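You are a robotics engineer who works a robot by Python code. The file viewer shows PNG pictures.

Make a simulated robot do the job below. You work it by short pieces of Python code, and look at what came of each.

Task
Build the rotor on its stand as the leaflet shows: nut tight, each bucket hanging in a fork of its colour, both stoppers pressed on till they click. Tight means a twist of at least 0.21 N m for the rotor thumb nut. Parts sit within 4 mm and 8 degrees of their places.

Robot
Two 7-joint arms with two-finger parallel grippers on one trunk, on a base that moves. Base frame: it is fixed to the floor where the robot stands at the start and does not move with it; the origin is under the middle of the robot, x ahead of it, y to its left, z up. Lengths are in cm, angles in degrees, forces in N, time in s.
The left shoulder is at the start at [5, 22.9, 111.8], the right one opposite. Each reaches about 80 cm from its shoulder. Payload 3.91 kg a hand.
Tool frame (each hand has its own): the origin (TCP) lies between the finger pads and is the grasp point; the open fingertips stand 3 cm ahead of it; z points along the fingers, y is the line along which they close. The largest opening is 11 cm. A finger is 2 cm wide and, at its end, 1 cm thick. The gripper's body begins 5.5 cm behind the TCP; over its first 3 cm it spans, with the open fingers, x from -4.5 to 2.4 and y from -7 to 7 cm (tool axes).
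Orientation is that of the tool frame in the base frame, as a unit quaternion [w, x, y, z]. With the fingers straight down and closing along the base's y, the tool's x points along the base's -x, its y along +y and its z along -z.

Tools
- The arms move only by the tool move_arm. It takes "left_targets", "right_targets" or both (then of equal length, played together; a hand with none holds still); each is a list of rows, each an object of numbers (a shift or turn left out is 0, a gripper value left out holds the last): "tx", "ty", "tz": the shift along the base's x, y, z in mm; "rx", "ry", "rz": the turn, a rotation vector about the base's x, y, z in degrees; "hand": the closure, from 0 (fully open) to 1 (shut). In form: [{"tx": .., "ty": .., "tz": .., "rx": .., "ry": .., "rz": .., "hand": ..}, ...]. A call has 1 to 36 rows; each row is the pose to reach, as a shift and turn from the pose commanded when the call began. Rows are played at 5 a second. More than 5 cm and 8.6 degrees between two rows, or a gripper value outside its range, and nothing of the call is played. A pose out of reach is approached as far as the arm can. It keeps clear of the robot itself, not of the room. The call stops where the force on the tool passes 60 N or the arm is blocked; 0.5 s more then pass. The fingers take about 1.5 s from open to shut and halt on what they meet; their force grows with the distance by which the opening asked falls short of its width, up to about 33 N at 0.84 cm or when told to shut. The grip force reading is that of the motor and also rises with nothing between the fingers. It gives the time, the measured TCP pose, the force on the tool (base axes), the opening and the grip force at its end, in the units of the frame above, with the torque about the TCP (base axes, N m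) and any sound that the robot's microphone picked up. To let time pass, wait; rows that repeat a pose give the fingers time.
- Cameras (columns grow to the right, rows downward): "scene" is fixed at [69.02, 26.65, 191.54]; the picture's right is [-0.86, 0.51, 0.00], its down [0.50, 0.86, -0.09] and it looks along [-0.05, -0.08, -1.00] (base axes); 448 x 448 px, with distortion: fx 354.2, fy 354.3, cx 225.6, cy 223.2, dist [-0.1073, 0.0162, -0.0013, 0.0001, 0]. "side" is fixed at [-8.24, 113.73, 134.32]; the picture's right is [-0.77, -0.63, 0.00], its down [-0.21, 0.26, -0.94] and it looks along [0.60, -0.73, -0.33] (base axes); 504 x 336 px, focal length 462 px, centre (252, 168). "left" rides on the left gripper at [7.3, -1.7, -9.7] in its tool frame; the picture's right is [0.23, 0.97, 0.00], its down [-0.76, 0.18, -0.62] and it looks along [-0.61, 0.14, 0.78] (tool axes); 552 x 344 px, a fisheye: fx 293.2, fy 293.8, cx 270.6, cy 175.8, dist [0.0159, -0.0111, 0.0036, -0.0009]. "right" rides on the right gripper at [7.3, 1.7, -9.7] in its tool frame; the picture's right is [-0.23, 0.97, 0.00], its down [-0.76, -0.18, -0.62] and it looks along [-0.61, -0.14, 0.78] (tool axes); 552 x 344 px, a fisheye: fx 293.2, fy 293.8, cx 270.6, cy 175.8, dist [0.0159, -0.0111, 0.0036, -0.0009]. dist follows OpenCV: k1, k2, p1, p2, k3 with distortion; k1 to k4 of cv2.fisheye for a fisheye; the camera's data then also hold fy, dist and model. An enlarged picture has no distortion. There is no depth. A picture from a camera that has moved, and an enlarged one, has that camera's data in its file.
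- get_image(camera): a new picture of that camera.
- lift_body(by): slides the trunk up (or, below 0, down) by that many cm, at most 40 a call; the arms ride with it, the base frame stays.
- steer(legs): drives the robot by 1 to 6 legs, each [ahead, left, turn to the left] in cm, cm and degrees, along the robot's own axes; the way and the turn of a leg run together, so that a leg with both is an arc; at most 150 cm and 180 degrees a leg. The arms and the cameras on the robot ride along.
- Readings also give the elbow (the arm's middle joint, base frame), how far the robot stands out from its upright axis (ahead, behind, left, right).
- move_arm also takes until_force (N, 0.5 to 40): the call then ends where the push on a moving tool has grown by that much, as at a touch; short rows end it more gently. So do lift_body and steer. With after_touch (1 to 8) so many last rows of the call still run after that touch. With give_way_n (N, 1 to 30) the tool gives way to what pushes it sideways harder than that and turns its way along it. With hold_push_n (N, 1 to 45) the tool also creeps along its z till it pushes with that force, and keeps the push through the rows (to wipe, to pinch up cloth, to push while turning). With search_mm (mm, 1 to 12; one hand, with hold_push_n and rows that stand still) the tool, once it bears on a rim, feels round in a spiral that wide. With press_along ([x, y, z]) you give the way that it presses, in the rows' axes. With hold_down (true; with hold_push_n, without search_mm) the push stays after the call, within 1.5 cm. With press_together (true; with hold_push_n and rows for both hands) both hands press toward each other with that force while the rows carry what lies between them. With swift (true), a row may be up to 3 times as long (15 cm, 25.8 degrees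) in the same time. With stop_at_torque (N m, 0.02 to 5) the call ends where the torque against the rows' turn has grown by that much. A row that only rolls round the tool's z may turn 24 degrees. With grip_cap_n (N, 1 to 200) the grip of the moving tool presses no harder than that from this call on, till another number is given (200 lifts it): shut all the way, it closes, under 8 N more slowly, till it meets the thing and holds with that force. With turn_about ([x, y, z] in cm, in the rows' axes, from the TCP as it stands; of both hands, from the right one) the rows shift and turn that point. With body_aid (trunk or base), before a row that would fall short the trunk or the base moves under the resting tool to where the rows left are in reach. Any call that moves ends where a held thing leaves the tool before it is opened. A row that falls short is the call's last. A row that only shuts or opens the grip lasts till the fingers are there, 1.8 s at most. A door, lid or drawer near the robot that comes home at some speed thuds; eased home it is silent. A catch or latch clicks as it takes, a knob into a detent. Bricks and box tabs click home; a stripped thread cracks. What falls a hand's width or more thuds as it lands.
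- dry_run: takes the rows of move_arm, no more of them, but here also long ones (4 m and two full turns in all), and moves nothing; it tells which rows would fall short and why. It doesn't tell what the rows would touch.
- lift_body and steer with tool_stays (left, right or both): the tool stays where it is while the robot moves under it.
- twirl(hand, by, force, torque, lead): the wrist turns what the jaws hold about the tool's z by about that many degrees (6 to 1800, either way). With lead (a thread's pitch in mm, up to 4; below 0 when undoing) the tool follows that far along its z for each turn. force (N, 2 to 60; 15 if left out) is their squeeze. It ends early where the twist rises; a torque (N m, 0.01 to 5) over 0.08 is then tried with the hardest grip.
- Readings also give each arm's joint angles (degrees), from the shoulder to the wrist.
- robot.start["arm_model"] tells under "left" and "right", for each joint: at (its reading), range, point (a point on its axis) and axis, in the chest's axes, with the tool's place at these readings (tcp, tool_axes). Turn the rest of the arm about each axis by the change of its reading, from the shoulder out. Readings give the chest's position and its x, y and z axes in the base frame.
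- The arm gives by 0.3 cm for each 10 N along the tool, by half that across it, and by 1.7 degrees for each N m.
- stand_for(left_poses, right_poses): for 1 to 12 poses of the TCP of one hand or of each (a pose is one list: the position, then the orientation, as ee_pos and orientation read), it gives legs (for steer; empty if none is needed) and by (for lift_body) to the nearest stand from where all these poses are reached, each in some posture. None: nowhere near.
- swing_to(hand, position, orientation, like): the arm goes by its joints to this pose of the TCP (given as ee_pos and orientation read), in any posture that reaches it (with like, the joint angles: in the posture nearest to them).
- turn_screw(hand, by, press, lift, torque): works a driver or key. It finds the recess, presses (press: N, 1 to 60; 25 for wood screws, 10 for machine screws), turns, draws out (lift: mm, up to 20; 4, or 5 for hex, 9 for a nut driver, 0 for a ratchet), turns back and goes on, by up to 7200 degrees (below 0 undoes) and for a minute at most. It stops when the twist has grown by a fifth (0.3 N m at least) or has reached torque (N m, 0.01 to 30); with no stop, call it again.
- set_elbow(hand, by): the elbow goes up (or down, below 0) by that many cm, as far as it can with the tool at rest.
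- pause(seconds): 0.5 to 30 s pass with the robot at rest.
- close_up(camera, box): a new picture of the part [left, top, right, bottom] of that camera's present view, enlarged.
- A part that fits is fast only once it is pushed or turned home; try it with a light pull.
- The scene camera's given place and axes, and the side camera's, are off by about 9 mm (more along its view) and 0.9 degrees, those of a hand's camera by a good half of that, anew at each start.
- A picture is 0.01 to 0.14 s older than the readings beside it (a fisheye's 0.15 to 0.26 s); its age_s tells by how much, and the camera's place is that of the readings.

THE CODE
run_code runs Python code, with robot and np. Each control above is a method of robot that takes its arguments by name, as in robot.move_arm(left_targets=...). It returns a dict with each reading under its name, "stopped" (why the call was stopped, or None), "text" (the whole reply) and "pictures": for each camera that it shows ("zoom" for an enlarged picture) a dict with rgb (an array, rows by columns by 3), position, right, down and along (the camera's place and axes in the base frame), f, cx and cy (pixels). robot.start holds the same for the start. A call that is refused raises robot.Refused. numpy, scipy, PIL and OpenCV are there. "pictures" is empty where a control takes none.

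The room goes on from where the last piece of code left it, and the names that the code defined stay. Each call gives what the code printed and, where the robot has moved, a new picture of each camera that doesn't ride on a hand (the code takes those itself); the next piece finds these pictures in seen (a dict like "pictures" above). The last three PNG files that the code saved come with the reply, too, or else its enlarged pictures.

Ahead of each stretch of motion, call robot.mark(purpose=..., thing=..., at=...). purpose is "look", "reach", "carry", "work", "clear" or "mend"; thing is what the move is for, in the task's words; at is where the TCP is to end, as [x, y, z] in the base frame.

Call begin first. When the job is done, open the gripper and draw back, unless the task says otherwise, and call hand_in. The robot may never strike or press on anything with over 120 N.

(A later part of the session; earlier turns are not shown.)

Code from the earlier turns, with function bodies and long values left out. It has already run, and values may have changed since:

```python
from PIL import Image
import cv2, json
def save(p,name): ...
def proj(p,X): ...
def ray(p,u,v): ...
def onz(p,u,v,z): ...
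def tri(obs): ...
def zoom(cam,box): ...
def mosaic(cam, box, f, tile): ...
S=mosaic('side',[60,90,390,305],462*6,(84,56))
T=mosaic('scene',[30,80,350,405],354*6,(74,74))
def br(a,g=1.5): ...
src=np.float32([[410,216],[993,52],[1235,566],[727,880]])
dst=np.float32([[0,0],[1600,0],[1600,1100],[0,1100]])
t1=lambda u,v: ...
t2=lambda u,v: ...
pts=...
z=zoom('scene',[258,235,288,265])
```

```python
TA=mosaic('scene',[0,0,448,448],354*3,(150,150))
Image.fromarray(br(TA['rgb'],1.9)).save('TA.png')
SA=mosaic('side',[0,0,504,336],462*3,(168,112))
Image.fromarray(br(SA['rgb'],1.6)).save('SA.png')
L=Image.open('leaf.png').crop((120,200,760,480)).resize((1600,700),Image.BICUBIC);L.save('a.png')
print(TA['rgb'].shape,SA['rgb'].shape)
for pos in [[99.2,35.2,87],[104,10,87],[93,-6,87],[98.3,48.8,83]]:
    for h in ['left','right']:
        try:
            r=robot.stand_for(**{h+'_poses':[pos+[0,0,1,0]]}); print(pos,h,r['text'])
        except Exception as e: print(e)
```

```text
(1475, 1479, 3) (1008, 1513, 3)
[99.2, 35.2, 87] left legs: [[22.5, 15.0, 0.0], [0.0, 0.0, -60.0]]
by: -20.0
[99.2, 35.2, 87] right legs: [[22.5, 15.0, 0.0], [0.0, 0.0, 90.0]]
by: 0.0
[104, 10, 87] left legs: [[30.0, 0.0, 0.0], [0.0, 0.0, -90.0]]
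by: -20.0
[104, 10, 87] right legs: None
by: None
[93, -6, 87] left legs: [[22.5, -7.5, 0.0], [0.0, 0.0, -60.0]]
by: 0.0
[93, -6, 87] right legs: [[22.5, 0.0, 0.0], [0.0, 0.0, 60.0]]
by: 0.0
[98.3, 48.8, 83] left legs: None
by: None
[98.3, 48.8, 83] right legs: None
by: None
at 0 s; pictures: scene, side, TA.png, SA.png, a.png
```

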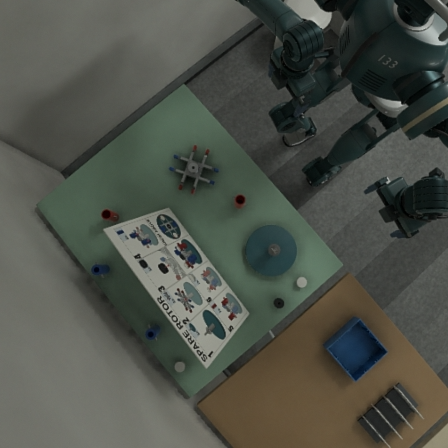

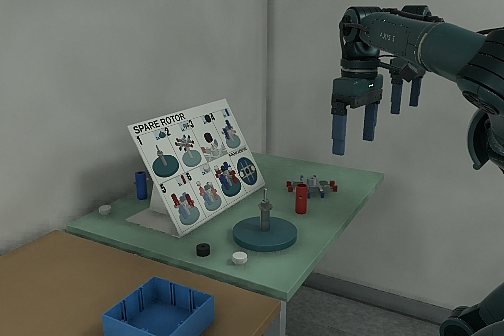

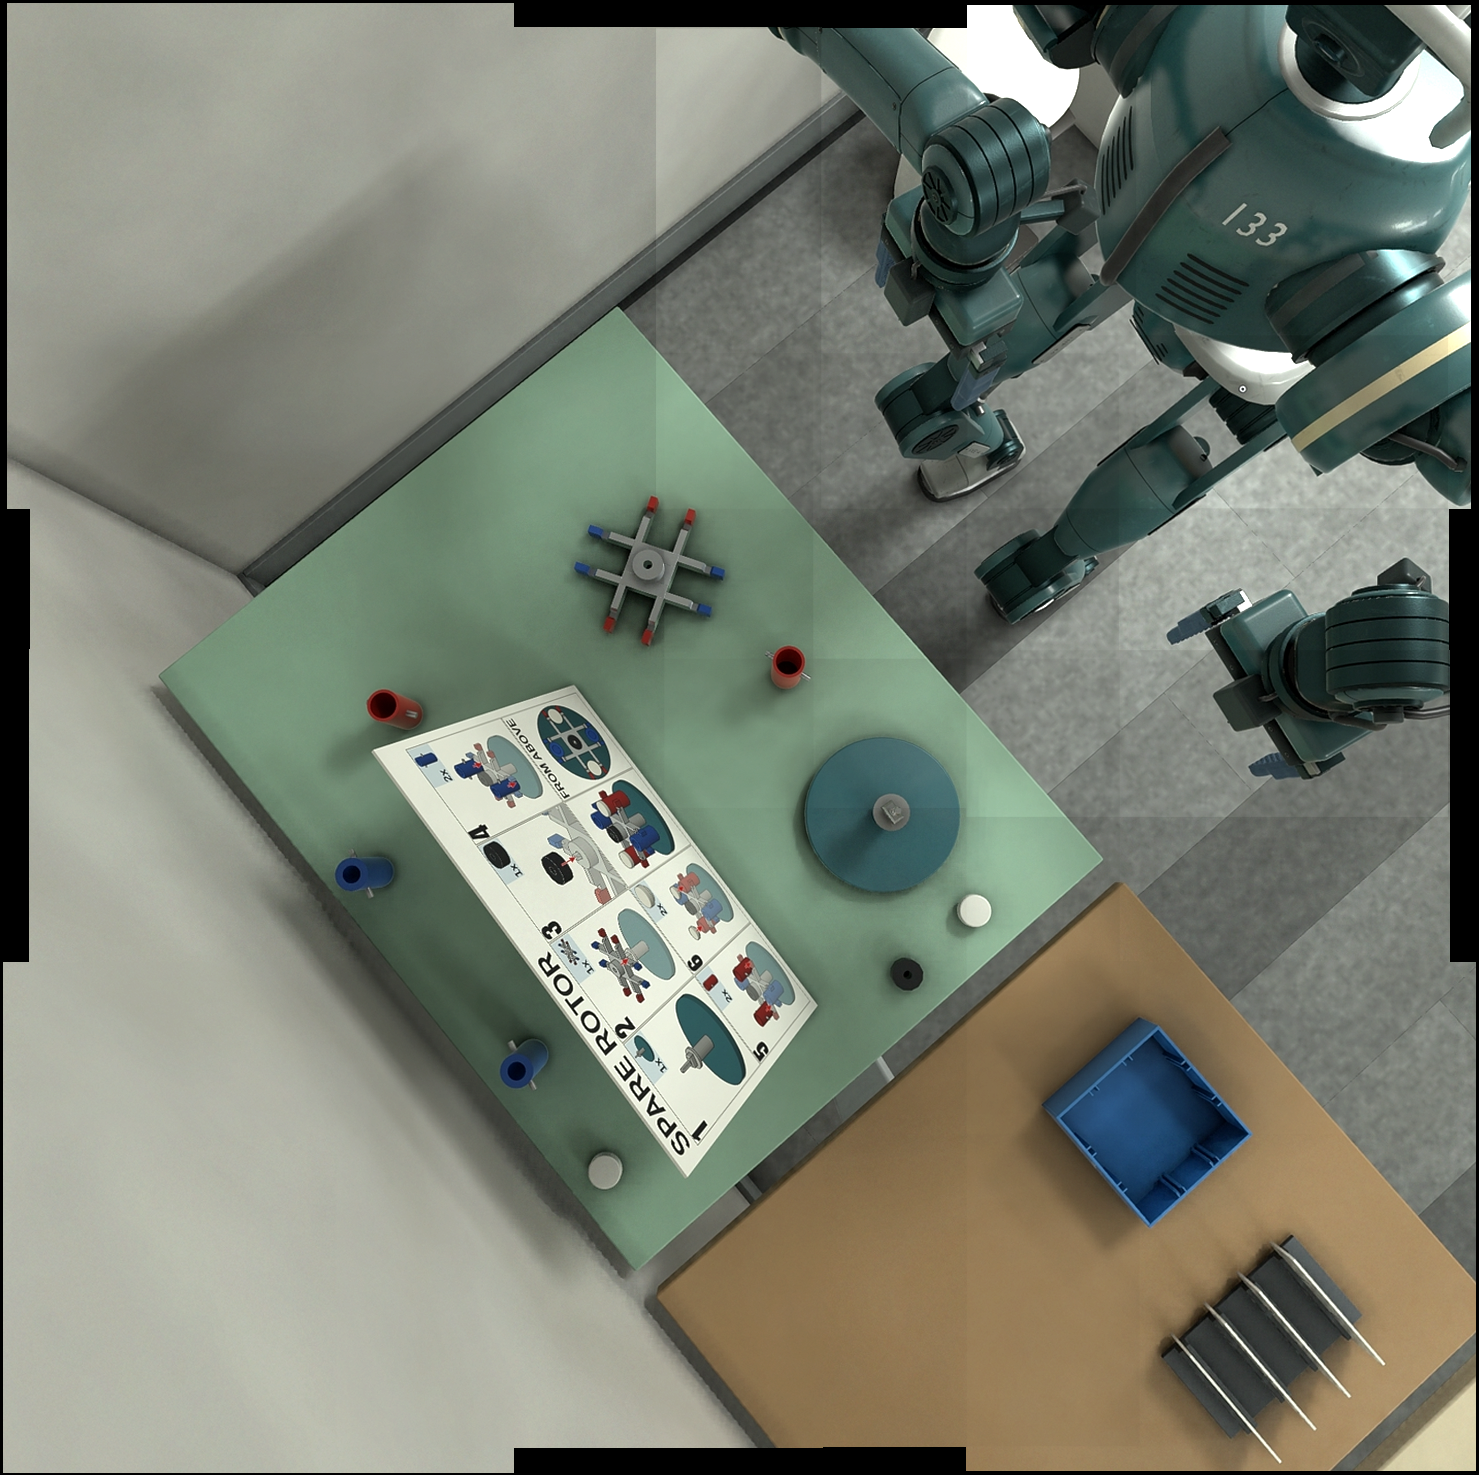

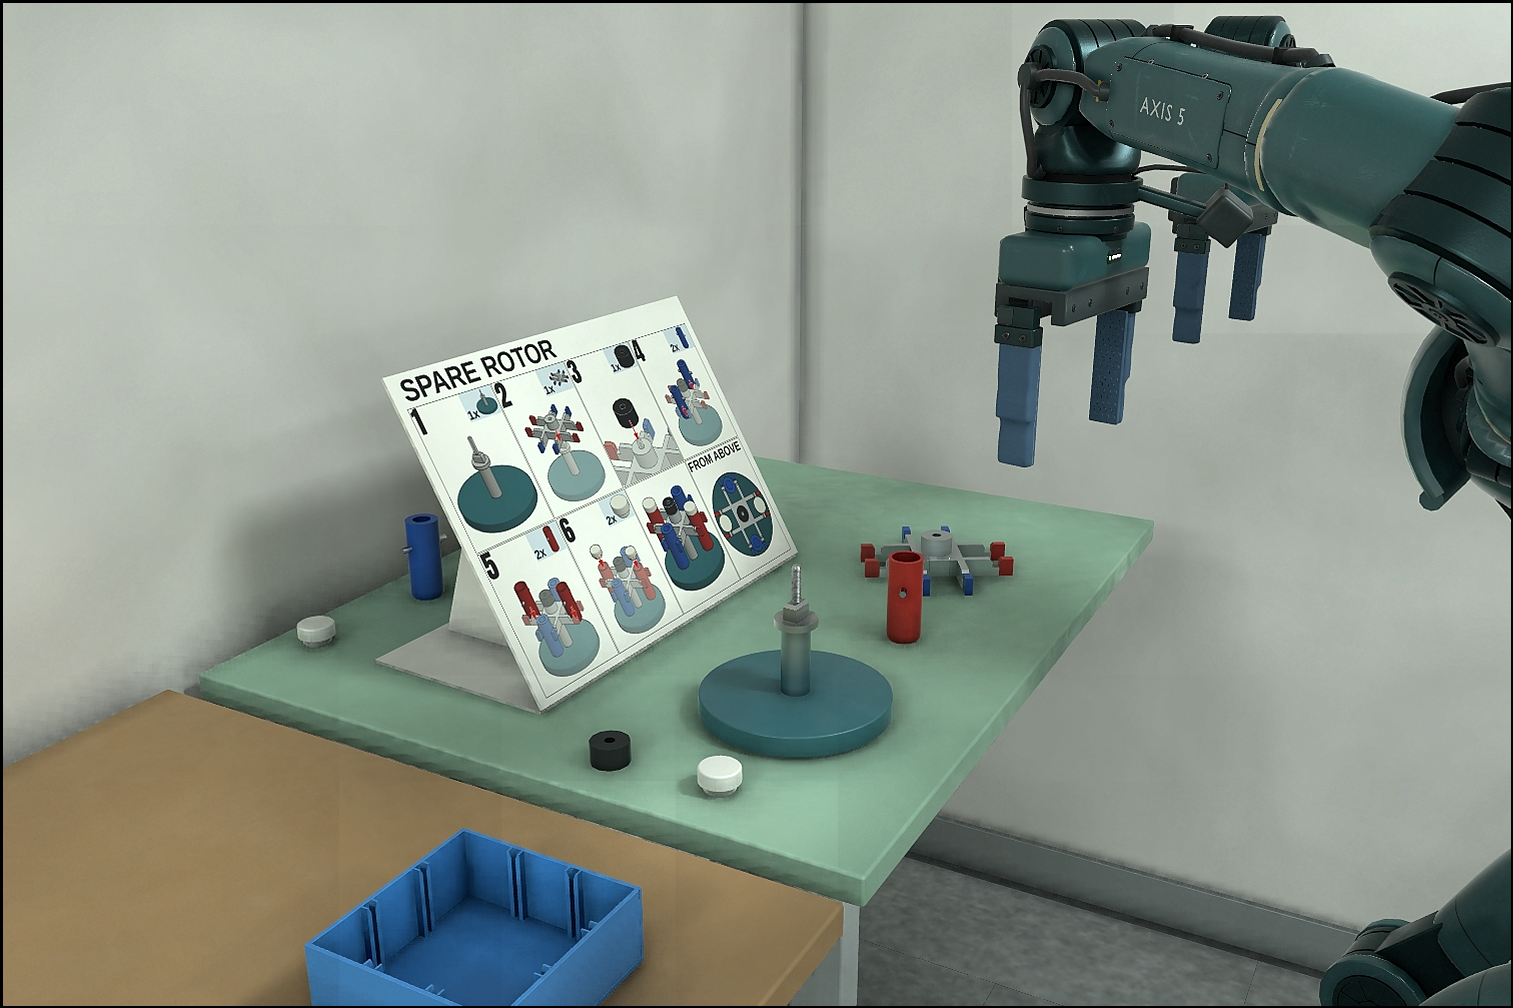

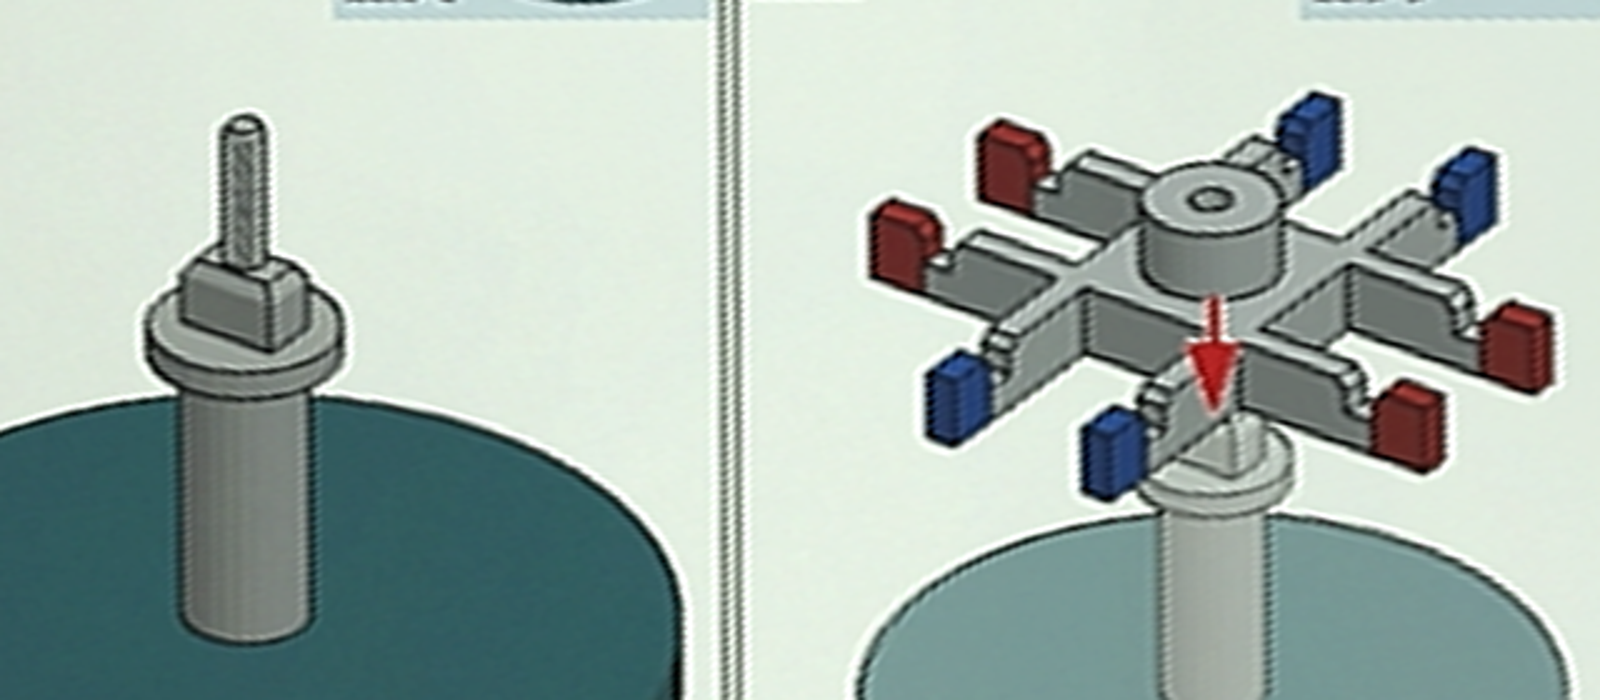

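```python
for h,b in [('left',[130,60,420,240]),('left',[190,160,240,210]),('right',[130,60,420,240])]:
    z=zoom(h,b); print({k:v for k,v in z.items() if k!='rgb'},z['rgb'].shape)
    Image.fromarray(cv2.resize(br(z['rgb'],1.3),None,fx=2,fy=2)).save(h+str(b[0])+'.png')
print({k:v for k,v in robot.start.items() if k not in('pictures','text','arm_model')})
print([x for x in dir(robot) if not x.startswith('_')])
```

```text
{'position': array([ 22.89,  34.26, 121.62]), 'right': array([-0.2274,  0.9738,  0.0022]), 'down': array([0.7606, 0.1763, 0.6248]), 'along': array([ 0.6081,  0.1438, -0.7808]), 'f': 484.5, 'cx': 265.8, 'cy': 327.5, 'age_s': 0.22} (552, 552, 3)
{'position': array([ 22.89,  34.26, 121.62]), 'right': array([-0.2274,  0.9738,  0.0022]), 'down': array([0.7606, 0.1763, 0.6248]), 'along': array([ 0.6081,  0.1438, -0.7808]), 'f': 2059.2, 'cx': 674.6, 'cy': 209.1, 'age_s': 0.22} (552, 552, 3)
{'position': array([ 27.89,   0.73, 121.74]), 'right': array([0.2282, 0.9736, 0.001 ]), 'down': array([ 0.7613, -0.1791,  0.6231]), 'along': array([ 0.6068, -0.1414, -0.7822]), 'f': 484.5, 'cx': 265.8, 'cy': 327.5, 'age_s': 0.186} (552, 552, 3)
{'stopped': None, 'time_s': 0.0, 'left_ee_pos': [30.23, 36.04, 111.94], 'left_orientation': [0.0, 0.0, 1.0, 0.0], 'left_force': [1.2, 0.3, 0.3], 'left_torque': [-0.05, 0.03, 0.01], 'left_grip_width': 11.01, 'left_finger_force': 0.1, 'left_joint angles': [10.6, 116.6, 13.4, 119.5, 125.1, -96.7, 32.3], 'left_elbow': [4.17, 50.36, 126.0], 'right_ee_pos': [35.36, -1.03, 112.21], 'right_orientation': [0.001, 0.0, 1.0, 0.0], 'right_force': [-0.3, -0.8, 0.4], 'right_torque': [0.06, 0.01, 0.02], 'right_grip_width': 11.05, 'right_finger_force': 0.0, 'right_joint angles': [107.6, 15.9, -73.1, 100.7, -68.3, 107.2, -89.2], 'right_elbow': [33.84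, -29.45, 121.54], 'trunk travel left (down, up)': [-33.8, 16.5], 'robot x, y, heading': [0.33, 0.1, -0.1], 'stands out': [40.8, 29.5, 57.8, 35.4], 'chest position': [0.11, 0.02, 111.84], 'chest axes': [[1.0, 0.0, 0.0], [0.0, 1.0, 0.0], [0.0, 0.0, 1.0]]}
['Refused', 'start']
at 0 s; pictures: left130.png, left190.png, right130.png
```

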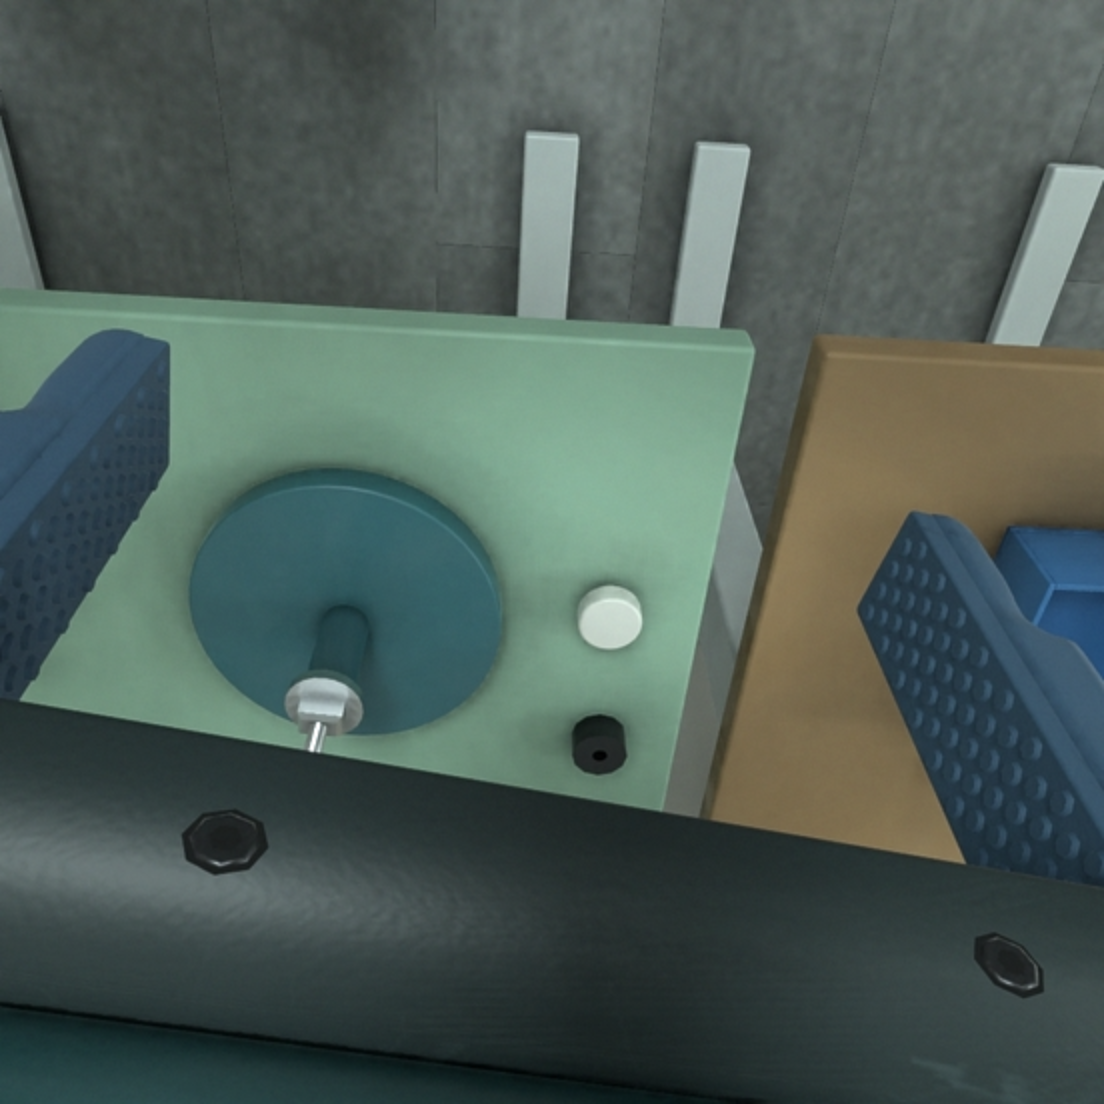

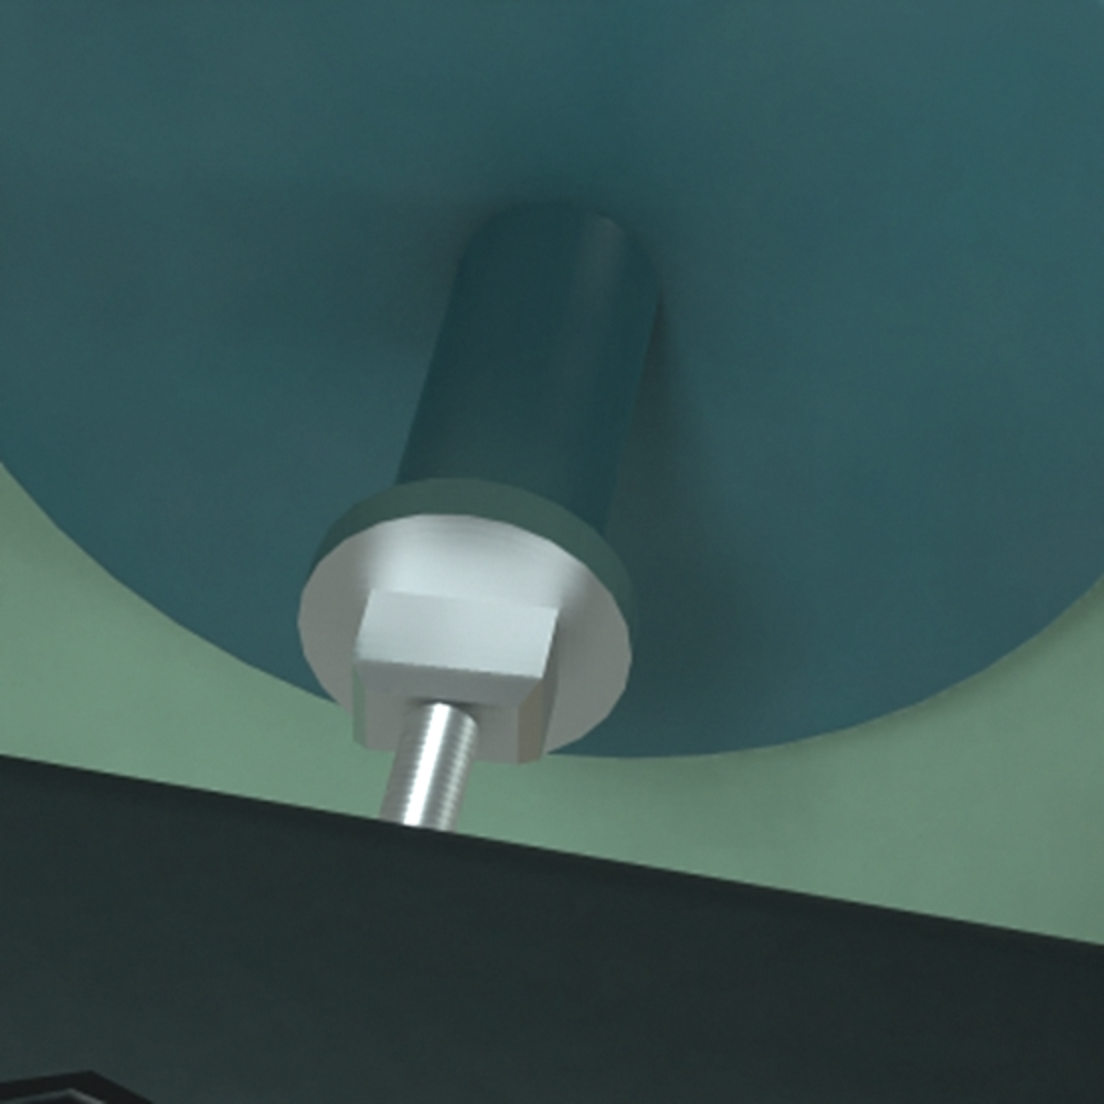

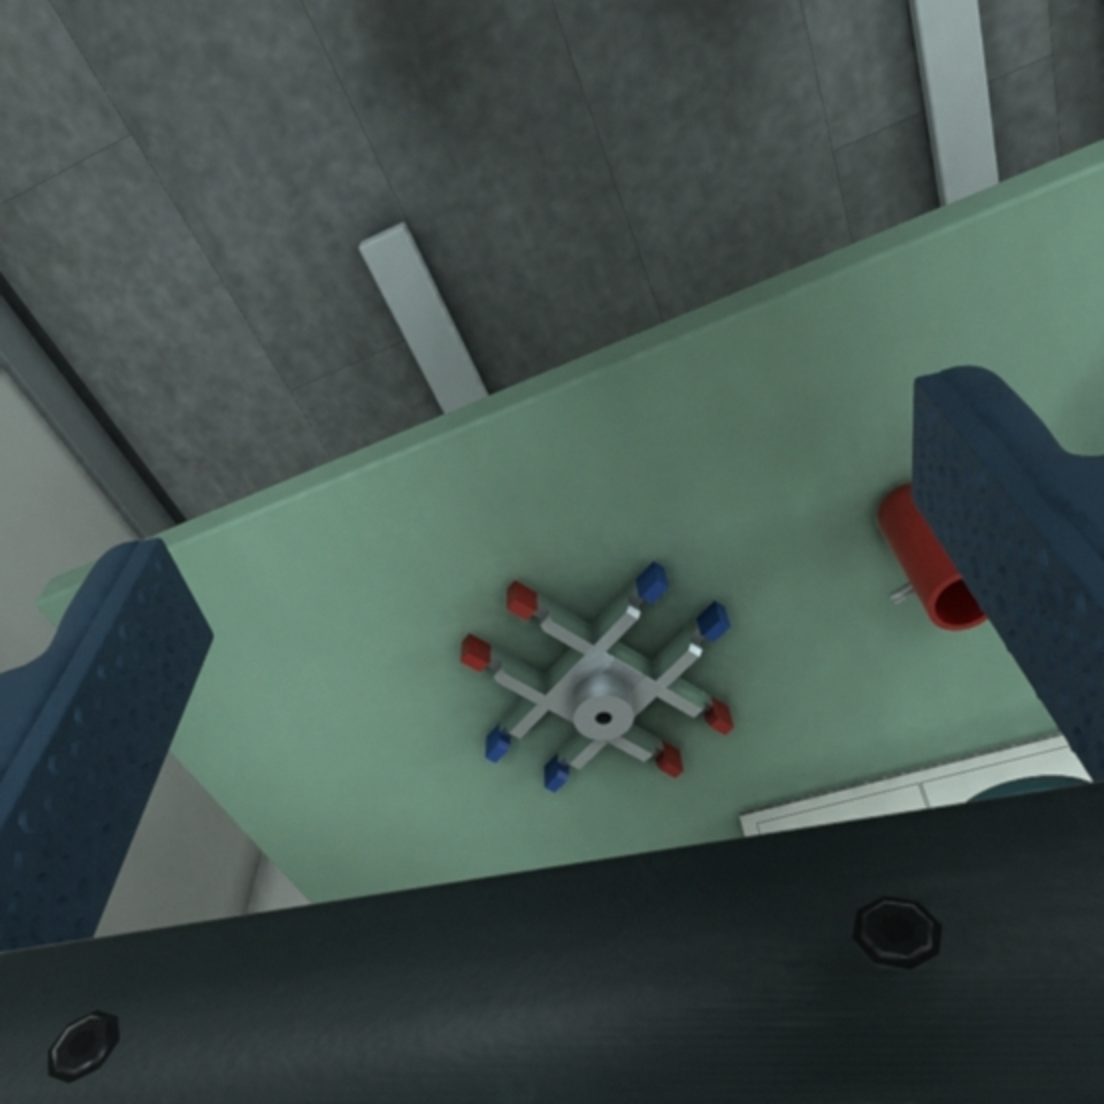

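```python
from scipy.spatial.transform import Rotation as Rot
from scipy.optimize import least_squares
def q2R(q): return Rot.from_quat([q[1],q[2],q[3],q[0]]).as_matrix()
def R2q(R):
    q=Rot.from_matrix(R).as_quat(); return [float(q[3]),float(q[0]),float(q[1]),float(q[2])]
def Rv(v): return Rot.from_rotvec(np.radians(v)).as_matrix()
def camR(p):
    U,_,Vt=np.linalg.svd(np.stack([p['right'],p['down'],p['along']],1)); return U@Vt
def rawpix(cam,dc):
    dc=np.atleast_2d(dc)
    if cam=='side': return dc[:,:2]/dc[:,2:]*462+[252,168]
    if cam=='scene':
        x=dc[:,:2]/dc[:,2:];r2=(x**2).sum(1,keepdims=True)
        return x*(1-0.1073*r2+0.0162*r2**2)*354.2+[225.6,223.2]
    r=np.linalg.norm(dc[:,:2],axis=1,keepdims=True);th=np.arctan2(r,dc[:,2:])
    td=th*(1+0.0159*th**2-0.0111*th**4+0.0036*th**6-0.0009*th**8)
    return dc[:,:2]/np.maximum(r,1e-9)*td*[293.2,293.8]+[270.6,175.8]
SZ={'scene':(448,448),'side':(504,336),'left':(552,344),'right':(552,344)}
def Kof(p): return np.array([[p['f'],0,p['cx']],[0,p['f'],p['cy']],[0,0,1.]])
def virt(cam,Rcv,f,w,h,n=1,cx=None,cy=None):
    # virtual pinhole, axes Rcv in the camera's own frame
    cx=w/2 if cx is None else cx; cy=h/2 if cy is None else cy
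    K=np.array([[f,0,cx],[0,f,cy],[0,0,1.]]);W,H=SZ[cam]
    acc=np.zeros((h,w,3));cnt=np.zeros((h,w,1))
    for i in range(n):
        for j in range(n):
            g=np.array([[u,v,1] for u in np.linspace(i*w/n,(i+1)*w/n,5) for v in np.linspace(j*h/n,(j+1)*h/n,5)])
            px=rawpix(cam,(Rcv@np.linalg.inv(K)@g.T).T)
            b=[max(0,np.floor(px[:,0].min()-1)),max(0,np.floor(px[:,1].min()-1)),min(W,np.ceil(px[:,0].max()+1)),min(H,np.ceil(px[:,1].max()+1))]
            for a in (0,1):
                if b[a+2]-b[a]<24:
                    c=np.clip((b[a+2]+b[a])/2,12,(W,H)[a]-12);b[a]=c-12;b[a+2]=c+12
            t=zoom(cam,b)
            Hm=Kof(t)@Rcv@np.linalg.inv(K)
            m=np.zeros(t['rgb'].shape[:2],np.float32);m[2:-2,2:-2]=1
            mm=cv2.warpPerspective(m,Hm,(w,h),flags=cv2.WARP_INVERSE_MAP)[...,None]
            acc+=cv2.warpPerspective(t['rgb'].astype(np.float32),Hm,(w,h),flags=cv2.WARP_INVERSE_MAP|cv2.INTER_CUBIC)*mm;cnt+=mm
    return dict(cam=cam,Rcv=Rcv,f=f,cx=cx,cy=cy,rgb=np.clip(acc/np.maximum(cnt,1e-3),0,255).astype(np.uint8),p0=np.array(t['position'],float),R0=camR(t),stn=STN[0])
STN=[0]
CAL={c:np.zeros(6) for c in SZ}   # correction in the camera's own frame: shift cm, turn deg
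SC={}  # per-station correction of hand poses (base axes)
def campose(v,cal=None,sc=None):
    c=(cal or CAL)[v['cam']]; sc=SC if sc is None else sc
    p=v['p0']+v['R0']@c[:3];R=v['R0']@Rv(c[3:])
    s=sc.get((v['cam'],v['stn']))
    if s is not None: p=p+s[:3];R=Rv(s[3:])@R
    return p,R@v['Rcv']
def vproj(v,X,cal=None,sc=None):
    p,R=campose(v,cal,sc);d=(np.asarray(X,float)-p)@R
    return d[...,:2]/d[...,2:]*v['f']+[v['cx'],v['cy']]
def asp(v):
    p,R=campose(v);return dict(position=p,right=R[:,0],down=R[:,1],along=R[:,2],f=v['f'],cx=v['cx'],cy=v['cy'])
HL=virt('left',np.eye(3),560,1900,1100,n=3,cx=900,cy=500)
HR=virt('right',np.eye(3),560,1900,1100,n=3,cx=900,cy=500)
Image.fromarray(br(HL['rgb'],1.5)).save('HL.png');Image.fromarray(br(HR['rgb'],1.7)).save('HR.png')
```

```text
at 0 s; pictures: HL.png, HR.png
```

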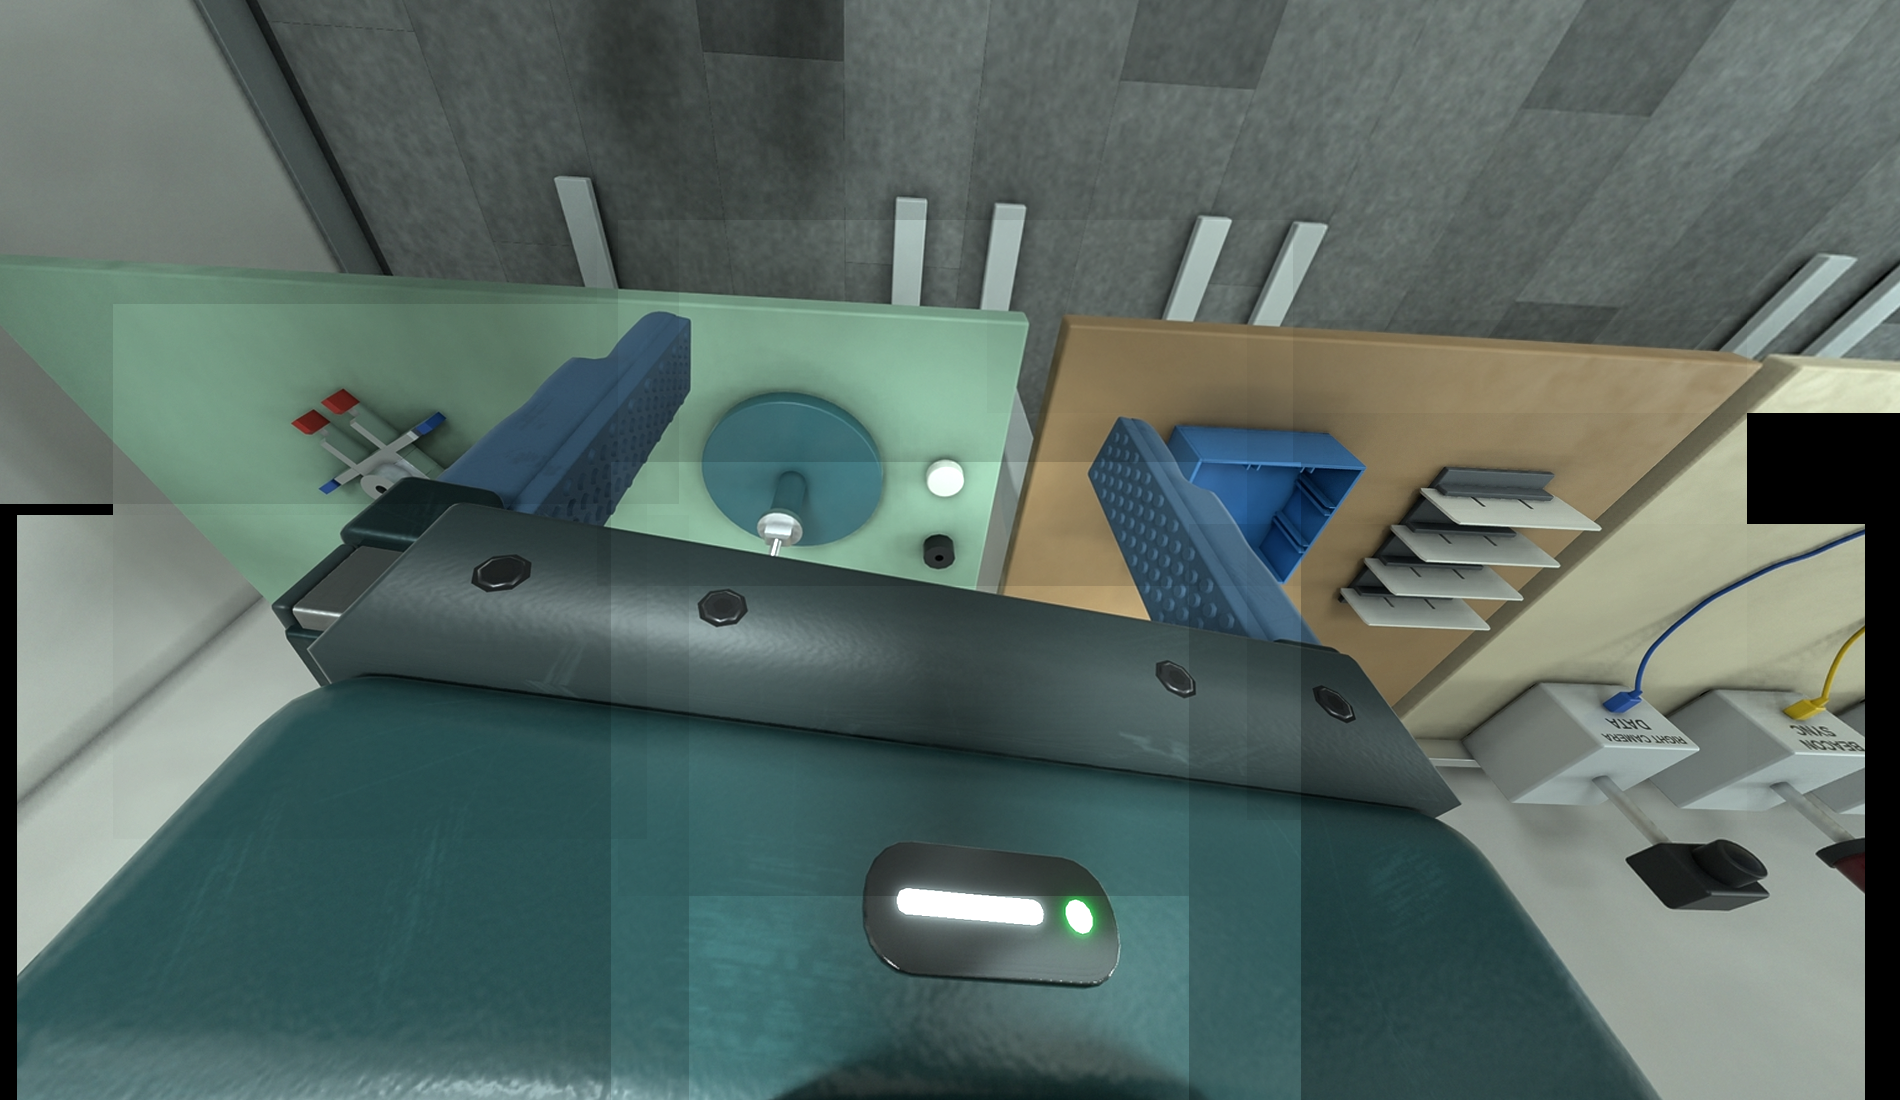

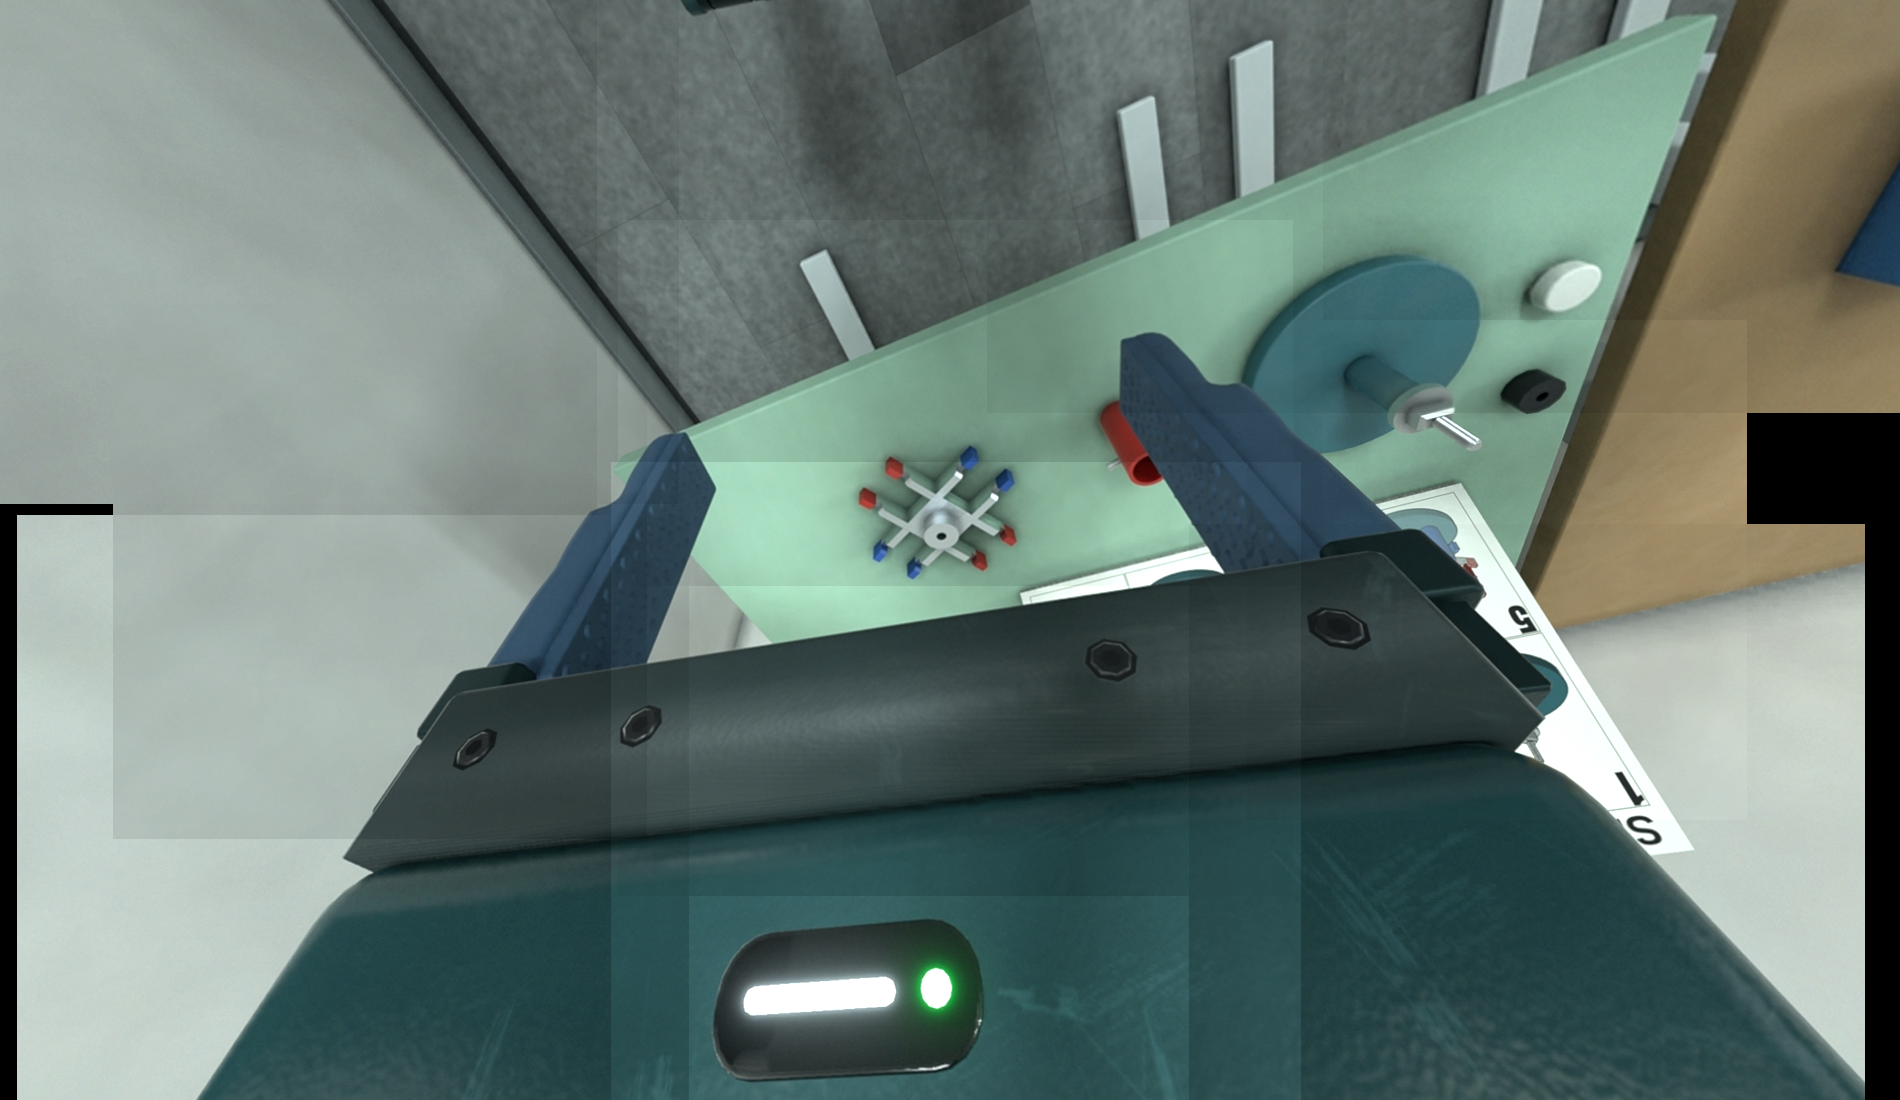

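```python
def fromP(P,cam): return dict(cam=cam,Rcv=np.eye(3),f=P['f'],cx=P['cx'],cy=P['cy'],rgb=P['rgb'],p0=np.array(P['position'],float),R0=camR(P),stn=0)
vS,vT,vSA,vTA=fromP(S,'side'),fromP(T,'scene'),fromP(SA,'side'),fromP(TA,'scene')
# nominal mounts, from the start readings
MOUNT={}
for h,v,sy in (('left',HL,-1),('right',HR,1)):
    Rt=q2R(robot.start[h+'_orientation'])
    print(h,Rt.T@(v['p0']-robot.start[h+'_ee_pos']),(Rt.T@v['R0']).T.round(4))
    al=np.array([-0.6075,-sy*0.1426,0.7815]);al/=np.linalg.norm(al);ri=np.array([-sy*0.2278,0.9737,0]);ri-=al*(ri@al);ri/=np.linalg.norm(ri)
    MOUNT[h]=(np.array([7.33,sy*1.72,-9.68]),np.stack([ri,np.cross(al,ri),al],1))
def toolof(v):
    pm,Rm=MOUNT[v['cam']];R=v['R0']@Rm.T;return v['p0']-R@pm,R
OBS=[]
for k,(a,b) in pts.items(): OBS+= [(k,vS,a,2.5 if k.startswith('tab') else 1.5),(k,vT,b,2.5 if k.startswith('tab') else 1.5)]
OBS+=[('nut',HL,(939,557.5),1),('nut',HR,(1542,397),1),('st1',HL,(945,481),1.5),('st1',HR,(1571,285),2),('hub',HL,(380,489),1.5),('hub',HR,(941,536),1),('tip',HR,(1477,445),2),
('lfBL',HR,(1461,484),1.5),('lfBR',HR,(1020,593),1.5),('lfTL',HR,(1694,849),2),('tabNL',HL,(1028,323),2),('tabNL',HR,(1716,17),3),
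('binNL',HL,(1366,466),1.5),('binNL',vTA,(1251,1133),1.5),('binNR',HL,(1198,460),2),('binNR',vTA,(1157,1027),2),('binNR',vSA,(641,888),2),('binFR',vSA,(465,830),2),('binFR',vTA,(1057,1117),2),
('tabNR',vS,(1946,501),2.5),('tabNR',vTA,(618,307),1.5),('tabNR',HR,(614,470),2),('tabFR',vT,t2(81,96),2)]
HOBS=[('s-2',HL,(501,572)),('s-1',HL,(722,607)),('s+1',HL,(1176,678)),('s+2',HL,(1334,703)),('led',HL,(1079,916)),('c-',HL,(308,651)),('c+',HL,(1461,804)),
('f-p',HL,(691,320)),('f-m',HL,(691,390)),('f+p',HL,(1118,418)),('f+m',HL,(1088,473)),
('s-2',HR,(475,749)),('s-1',HR,(641,725)),('s+1',HR,(1111,659)),('s+2',HR,(1339,627)),('led',HR,(936,988)),('c-',HR,(343,857)),('c+',HR,(1544,716)),
('f-p',HR,(686,433)),('f-m',HR,(716,489)),('f+p',HR,(1120,340)),('f+m',HR,(1120,410))]
HOBS=[(k,v,uv,v,1.5) for k,v,uv in HOBS]
HOBS+=[('s+2',vS,(1790,77),HL,2),('s+1',vS,(1821,66),HL,2),('s-1',vS,(1895,41),HL,2),('s-2',vS,(1924,31),HL,2),('f-m',vS,(1818,300),HL,2)]
g0=np.array([2.4,2.2,4.2,-6.8, 2.4,1,-9.5, 2.4,5.5,-8.3, 1,5.5,3.]);gs=np.array([.3,1,1,1, 1,1,1, .3,1,1, .05,.05,.15])
def hpt(k,g):
    s=1 if '+' in k else -1
    if k[0]=='s': return np.array([g[0],s*g[int(k[2])],g[3]])
    if k=='led': return g[4:7]
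    if k[0]=='c': return np.array([g[7],s*g[8],g[9]])
    return np.array([g[10]*(1 if k[2]=='p' else -1),s*g[11],g[12]])
PT={}
EXTRA=[lambda P:[(P[k][2]-P['tabNL'][2])/.05 for k in('tabFL','tabNR','tabFR')]+[(P['lfTL'][2]-P['lfTR'][2])/.05,(P['lfBL'][2]-P['lfBR'][2])/.05,(P['st1'][2]-P['st2'][2])/.03,(P['red1'][2]-P['blue1'][2])/.05]]
def BA(verbose=True):
    global G
    names=sorted({o[0] for o in OBS})
    for k in names:
        if k not in PT:
            o=[(asp(v),*uv) for kk,v,uv,s in OBS if kk==k]
            PT[k]=tri(o)[0] if len(o)>1 else onz(*o[0],79.5)
    sts=sorted({(o[1]['cam'],o[1]['stn']) for o in OBS if o[1]['cam'] in('left','right')}|{(o[3]['cam'],o[3]['stn']) for o in HOBS})
    cams=list(SZ)
    def un(x):
        cal={c:x[6*i:6*i+6] for i,c in enumerate(cams)};g=x[24:37];n=37
        sc={s:x[n+6*i:n+6*i+6] for i,s in enumerate(sts)};n+=6*len(sts)
        return cal,g,sc,{k:x[n+3*i:n+3*i+3] for i,k in enumerate(names)}
    def res(x):
        cal,g,sc,P=un(x);r=[]
        for k,v,uv,s in OBS: r+=list((vproj(v,P[k],cal,sc)-uv)/s)
        for k,v,uv,hv,s in HOBS:
            p,R=toolof(hv);X=p+R@hpt(k,g);c=sc[(hv['cam'],hv['stn'])]
            X=hv['p0']+c[:3]+Rv(c[3:])@(X-hv['p0'])
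            r+=list((vproj(v,X,cal,sc)-uv)/s)
        for c in cams: r+=list(cal[c]/(np.array([.6,.6,1,.6,.6,.6])*(1 if c in('scene','side') else .55)))
        r+=list((g-g0)/gs)
        for s in sts: r+=list(sc[s]/[.06,.06,.06,.08,.08,.08])
        for e in EXTRA: r+=list(e(P))
        return np.array(r)
    x0=np.concatenate([CAL[c] for c in cams]+[g0]+[SC.get(s,np.zeros(6)) for s in sts]+[PT[k] for k in names])
    o=least_squares(res,x0,loss='soft_l1',f_scale=2)
    cal,G,sc,P=un(o.x);CAL.update(cal);SC.update(sc);PT.update(P)
    sd=np.sqrt(np.diag(np.linalg.inv(o.jac.T@o.jac)));cs,_,_,Ps=un(sd)
    print('cost',o.cost,len(o.fun)-len(o.x))
    if verbose:
        for c in cams: print(c,cal[c].round(2),cs[c].round(2))
        print(G.round(2))
        for s in sts: print(s,sc[s].round(2))
        for k in names: print(k,P[k].round(2),Ps[k].round(2))
    for i,ob in enumerate(OBS+HOBS):
        e=o.fun[2*i:2*i+2]
        if np.abs(e).max()>2: print('res',ob[0],ob[1]['cam'],ob[1]['stn'],e.round(1))
np.set_printoptions(suppress=True,linewidth=160)
BA()
```

```text
left [ 7.34 -1.78 -9.68] [[ 0.2274  0.9738 -0.0022]
 [-0.7606  0.1763 -0.6248]
 [-0.6081  0.1438  0.7808]]
right [ 7.45092508  1.76       -9.54492093] [[-2.282e-01  9.736e-01 -6.000e-04]
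 [-7.626e-01 -1.791e-01 -6.216e-01]
 [-6.053e-01 -1.414e-01  7.834e-01]]
cost 21.799139238609 105
scene [ 0.61 -0.39 -0.35  0.57  0.1  -0.32] [0.37 0.29 0.39 0.14 0.19 0.14]
side [-0.37  0.16  0.96  0.08  0.36  0.14] [0.24 0.19 0.47 0.08 0.13 0.08]
left [-0.13  0.51 -0.09  0.05 -0.16 -0.48] [0.03 0.09 0.14 0.12 0.11 0.08]
right [-0.22  0.05  0.07  0.14  0.77  0.2 ] [0.03 0.09 0.14 0.13 0.11 0.08]
[ 2.32  2.52  4.59 -6.36  2.47  0.65 -8.75  2.28  5.49 -7.37  0.95  5.55  3.01]
('left', 0) [-0.   -0.   -0.04 -0.01  0.02  0.02]
('right', 0) [ 0.01  0.    0.04  0.04 -0.01 -0.01]
binFR [55.28 65.34 85.09] [0.21 0.26 0.26]
binNL [39.7  76.12 85.18] [0.16 0.34 0.34]
binNR [42.25 62.88 85.12] [0.15 0.22 0.24]
blue1 [97.94 34.84 88.  ] [0.33 0.18 0.22]
hub [62.58 -2.98 83.61] [0.2  0.14 0.24]
lfBL [70.17 45.14 80.48] [0.21 0.17 0.24]
lfBR [75.59  3.63 80.47] [0.25 0.15 0.24]
lfTL [ 85.05  47.02 106.45] [0.26 0.19 0.18]
lfTR [ 90.47   5.47 106.44] [0.3  0.17 0.19]
nut [60.69 46.92 81.81] [0.17 0.16 0.23]
red1 [55.61 13.78 88.01] [0.16 0.13 0.22]
st1 [51.37 44.82 81.96] [0.14 0.15 0.23]
st2 [96.87 48.33 81.97] [0.33 0.21 0.23]
tabFL [99.23 58.7  79.88] [0.35 0.26 0.24]
tabFR [113.43 -19.54  79.89] [0.45 0.29 0.24]
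tabNL [36.76 47.28 79.89] [0.11 0.16 0.24]
tabNR [ 50.92 -30.87  79.89] [0.21 0.29 0.24]
tip [54.55 31.57 92.96] [0.14 0.12 0.19]
res st1 right 0 [1.2 2.1]
at 0 s; pictures: none, as the robot has not moved
```

```python
ZT=79.89
O=PT['tabNL'][:2].copy();eu=PT['tabFL'][:2]-O;eu/=np.linalg.norm(eu);ev=np.array([-eu[1],eu[0]]);TH=np.degrees(np.arctan2(eu[1],eu[0]));print(TH)
def uv(X): X=np.asarray(X,float);return np.r_[(X[:2]-O)@eu,(X[:2]-O)@ev,X[2:]]
def xy(u,v,z=None): p=O+u*eu+v*ev;return p if z is None else np.r_[p,z]
def vline(o1,o2):
    (p1,a),(p2,b)=o1,o2;d1=ray(p1,*a)[:2];d2=ray(p2,*b)[:2]
    t=np.linalg.solve(np.stack([d1,-d2],1),p2['position'][:2]-p1['position'][:2]);return p1['position'][:2]+t[0]*d1
print('corner',uv(vline((asp(vSA),(804,100)),(asp(vTA),(8,456)))),uv(vline((asp(vS),(1240,380)),(asp(vTA),(240,575)))))
print('baseboard',uv(onz(asp(vTA),860,122,0)),uv(onz(asp(vTA),266,587,0)), uv(onz(asp(HR),384,0,0)))
PT['blue2']=onz(asp(vT),*t2(466,493),88.0);PT['red2']=onz(asp(vT),*t2(530,155),88.0)
for k in PT: print(k,PT[k].round(2),uv(PT[k]).round(1))
for a in [(556,178),(590,178),(897,198),(927,199),(996,204),(1025,206),(1200,216),(1231,218)]: print('foot',uv(onz(asp(HL),*a,2)).round(1))
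def look(cam,X,half,px=600,up=None,n=1,half2=None):
    t=robot.get_image(camera=cam)['pictures'][cam]
    v=dict(cam=cam,Rcv=np.eye(3),p0=np.array(t['position'],float),R0=camR(t),stn=STN[0]);p,R=campose(v)
    a=np.asarray(X,float)-p;D=np.linalg.norm(a);a/=D
    up=np.array(up if up is not None else ([1,0,0] if cam=='scene' else [0,0,1]),float)
    ri=np.cross(a,up);ri/=np.linalg.norm(ri)
    return virt(cam,R.T@np.stack([ri,np.cross(a,ri),a],1),px/2/half*D,px,int(px*(half2 or half)/half),n=n)
def auto(a):
    a=a.astype(float);return np.clip(255*(a/max(30,np.percentile(a,99.5)))**0.8,0,255).astype(np.uint8)
def sheet(ims,cols,name):
    ims=[auto(i['rgb']) if isinstance(i,dict) else i for i in ims]
    while len(ims)%cols: ims.append(np.zeros_like(ims[0]))
    Image.fromarray(np.vstack([np.hstack(ims[i:i+cols]) for i in range(0,len(ims),cols)])).save(name)
V={}
V['rotS']=look('side',PT['hub']-[0,0,2],9,1500,half2=4.5);V['rotT']=look('scene',PT['hub']-[0,0,2],9,1200)
sheet([V['rotS']],1,'a.png');sheet([V['rotT']],1,'b.png')
V['tipS']=look('side',PT['tip']-[0,0,2.5],3.5,600);V['nutS']=look('side',PT['nut']-[0,0,1],2.5,600);V['st1S']=look('side',PT['st1']-[0,0,1],2.5,600)
V['redS']=look('side',PT['red1']-[0,0,4],5,600);V['blueS']=look('side',PT['blue1']-[0,0,4],5,600);V['st2S']=look('side',PT['st2']-[0,0,1],2.5,600)
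sheet([V[k] for k in['tipS','nutS','st1S','redS','blueS','st2S']],3,'c.png')
```

```text
10.35932420707953
corner [  66.22005195 -121.67977324] [  64.40976088 -118.07447656]
baseboard [ -79.18195348 -116.10068358    0.        ] [  64.11227789 -118.06313797    0.        ] [ -55.63894564 -116.31968227    0.        ]
binFR [55.28 65.34 85.09] [21.5 14.4 85.1]
binNL [39.7  76.12 85.18] [ 8.1 27.8 85.2]
binNR [42.25 62.88 85.12] [ 8.2 14.4 85.1]
blue1 [97.94 34.84 88.  ] [ 58.  -23.2  88. ]
hub [62.58 -2.98 83.61] [ 16.4 -54.1  83.6]
lfBL [70.17 45.14 80.48] [32.5 -8.1 80.5]
lfBR [75.59  3.63 80.47] [ 30.4 -49.9  80.5]
lfTL [ 85.05  47.02 106.45] [ 47.5  -8.9 106.4]
lfTR [ 90.47   5.47 106.44] [ 45.3 -50.8 106.4]
nut [60.69 46.92 81.81] [23.5 -4.7 81.8]
red1 [55.61 13.78 88.01] [ 12.5 -36.3  88. ]
st1 [51.37 44.82 81.96] [13.9 -5.1 82. ]
st2 [96.87 48.33 81.97] [59.3 -9.8 82. ]
tabFL [99.23 58.7  79.88] [63.5 -0.  79.9]
tabFR [113.43 -19.54  79.89] [ 63.4 -79.5  79.9]
tabNL [36.76 47.28 79.89] [ 0.   0.  79.9]
tabNR [ 50.92 -30.87  79.89] [ -0.1 -79.4  79.9]
tip [54.55 31.57 92.96] [ 14.7 -18.7  93. ]
blue2 [102.85  10.52  88.  ] [ 58.4 -48.   88. ]
red2 [92.37 -2.5  88.  ] [ 45.8 -59.   88. ]
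foot [  6.3 -74.8   2. ]
foot [  5.9 -68.4   2. ]
foot [  6.1 -10.5   2. ]
foot [ 6.  -4.7  2. ]
foot [6.1 8.6 2. ]
foot [ 6.1 14.3  2. ]
foot [ 6.  48.6  2. ]
foot [ 6.  54.7  2. ]
at 0 s; pictures: a.png, b.png, c.png
```

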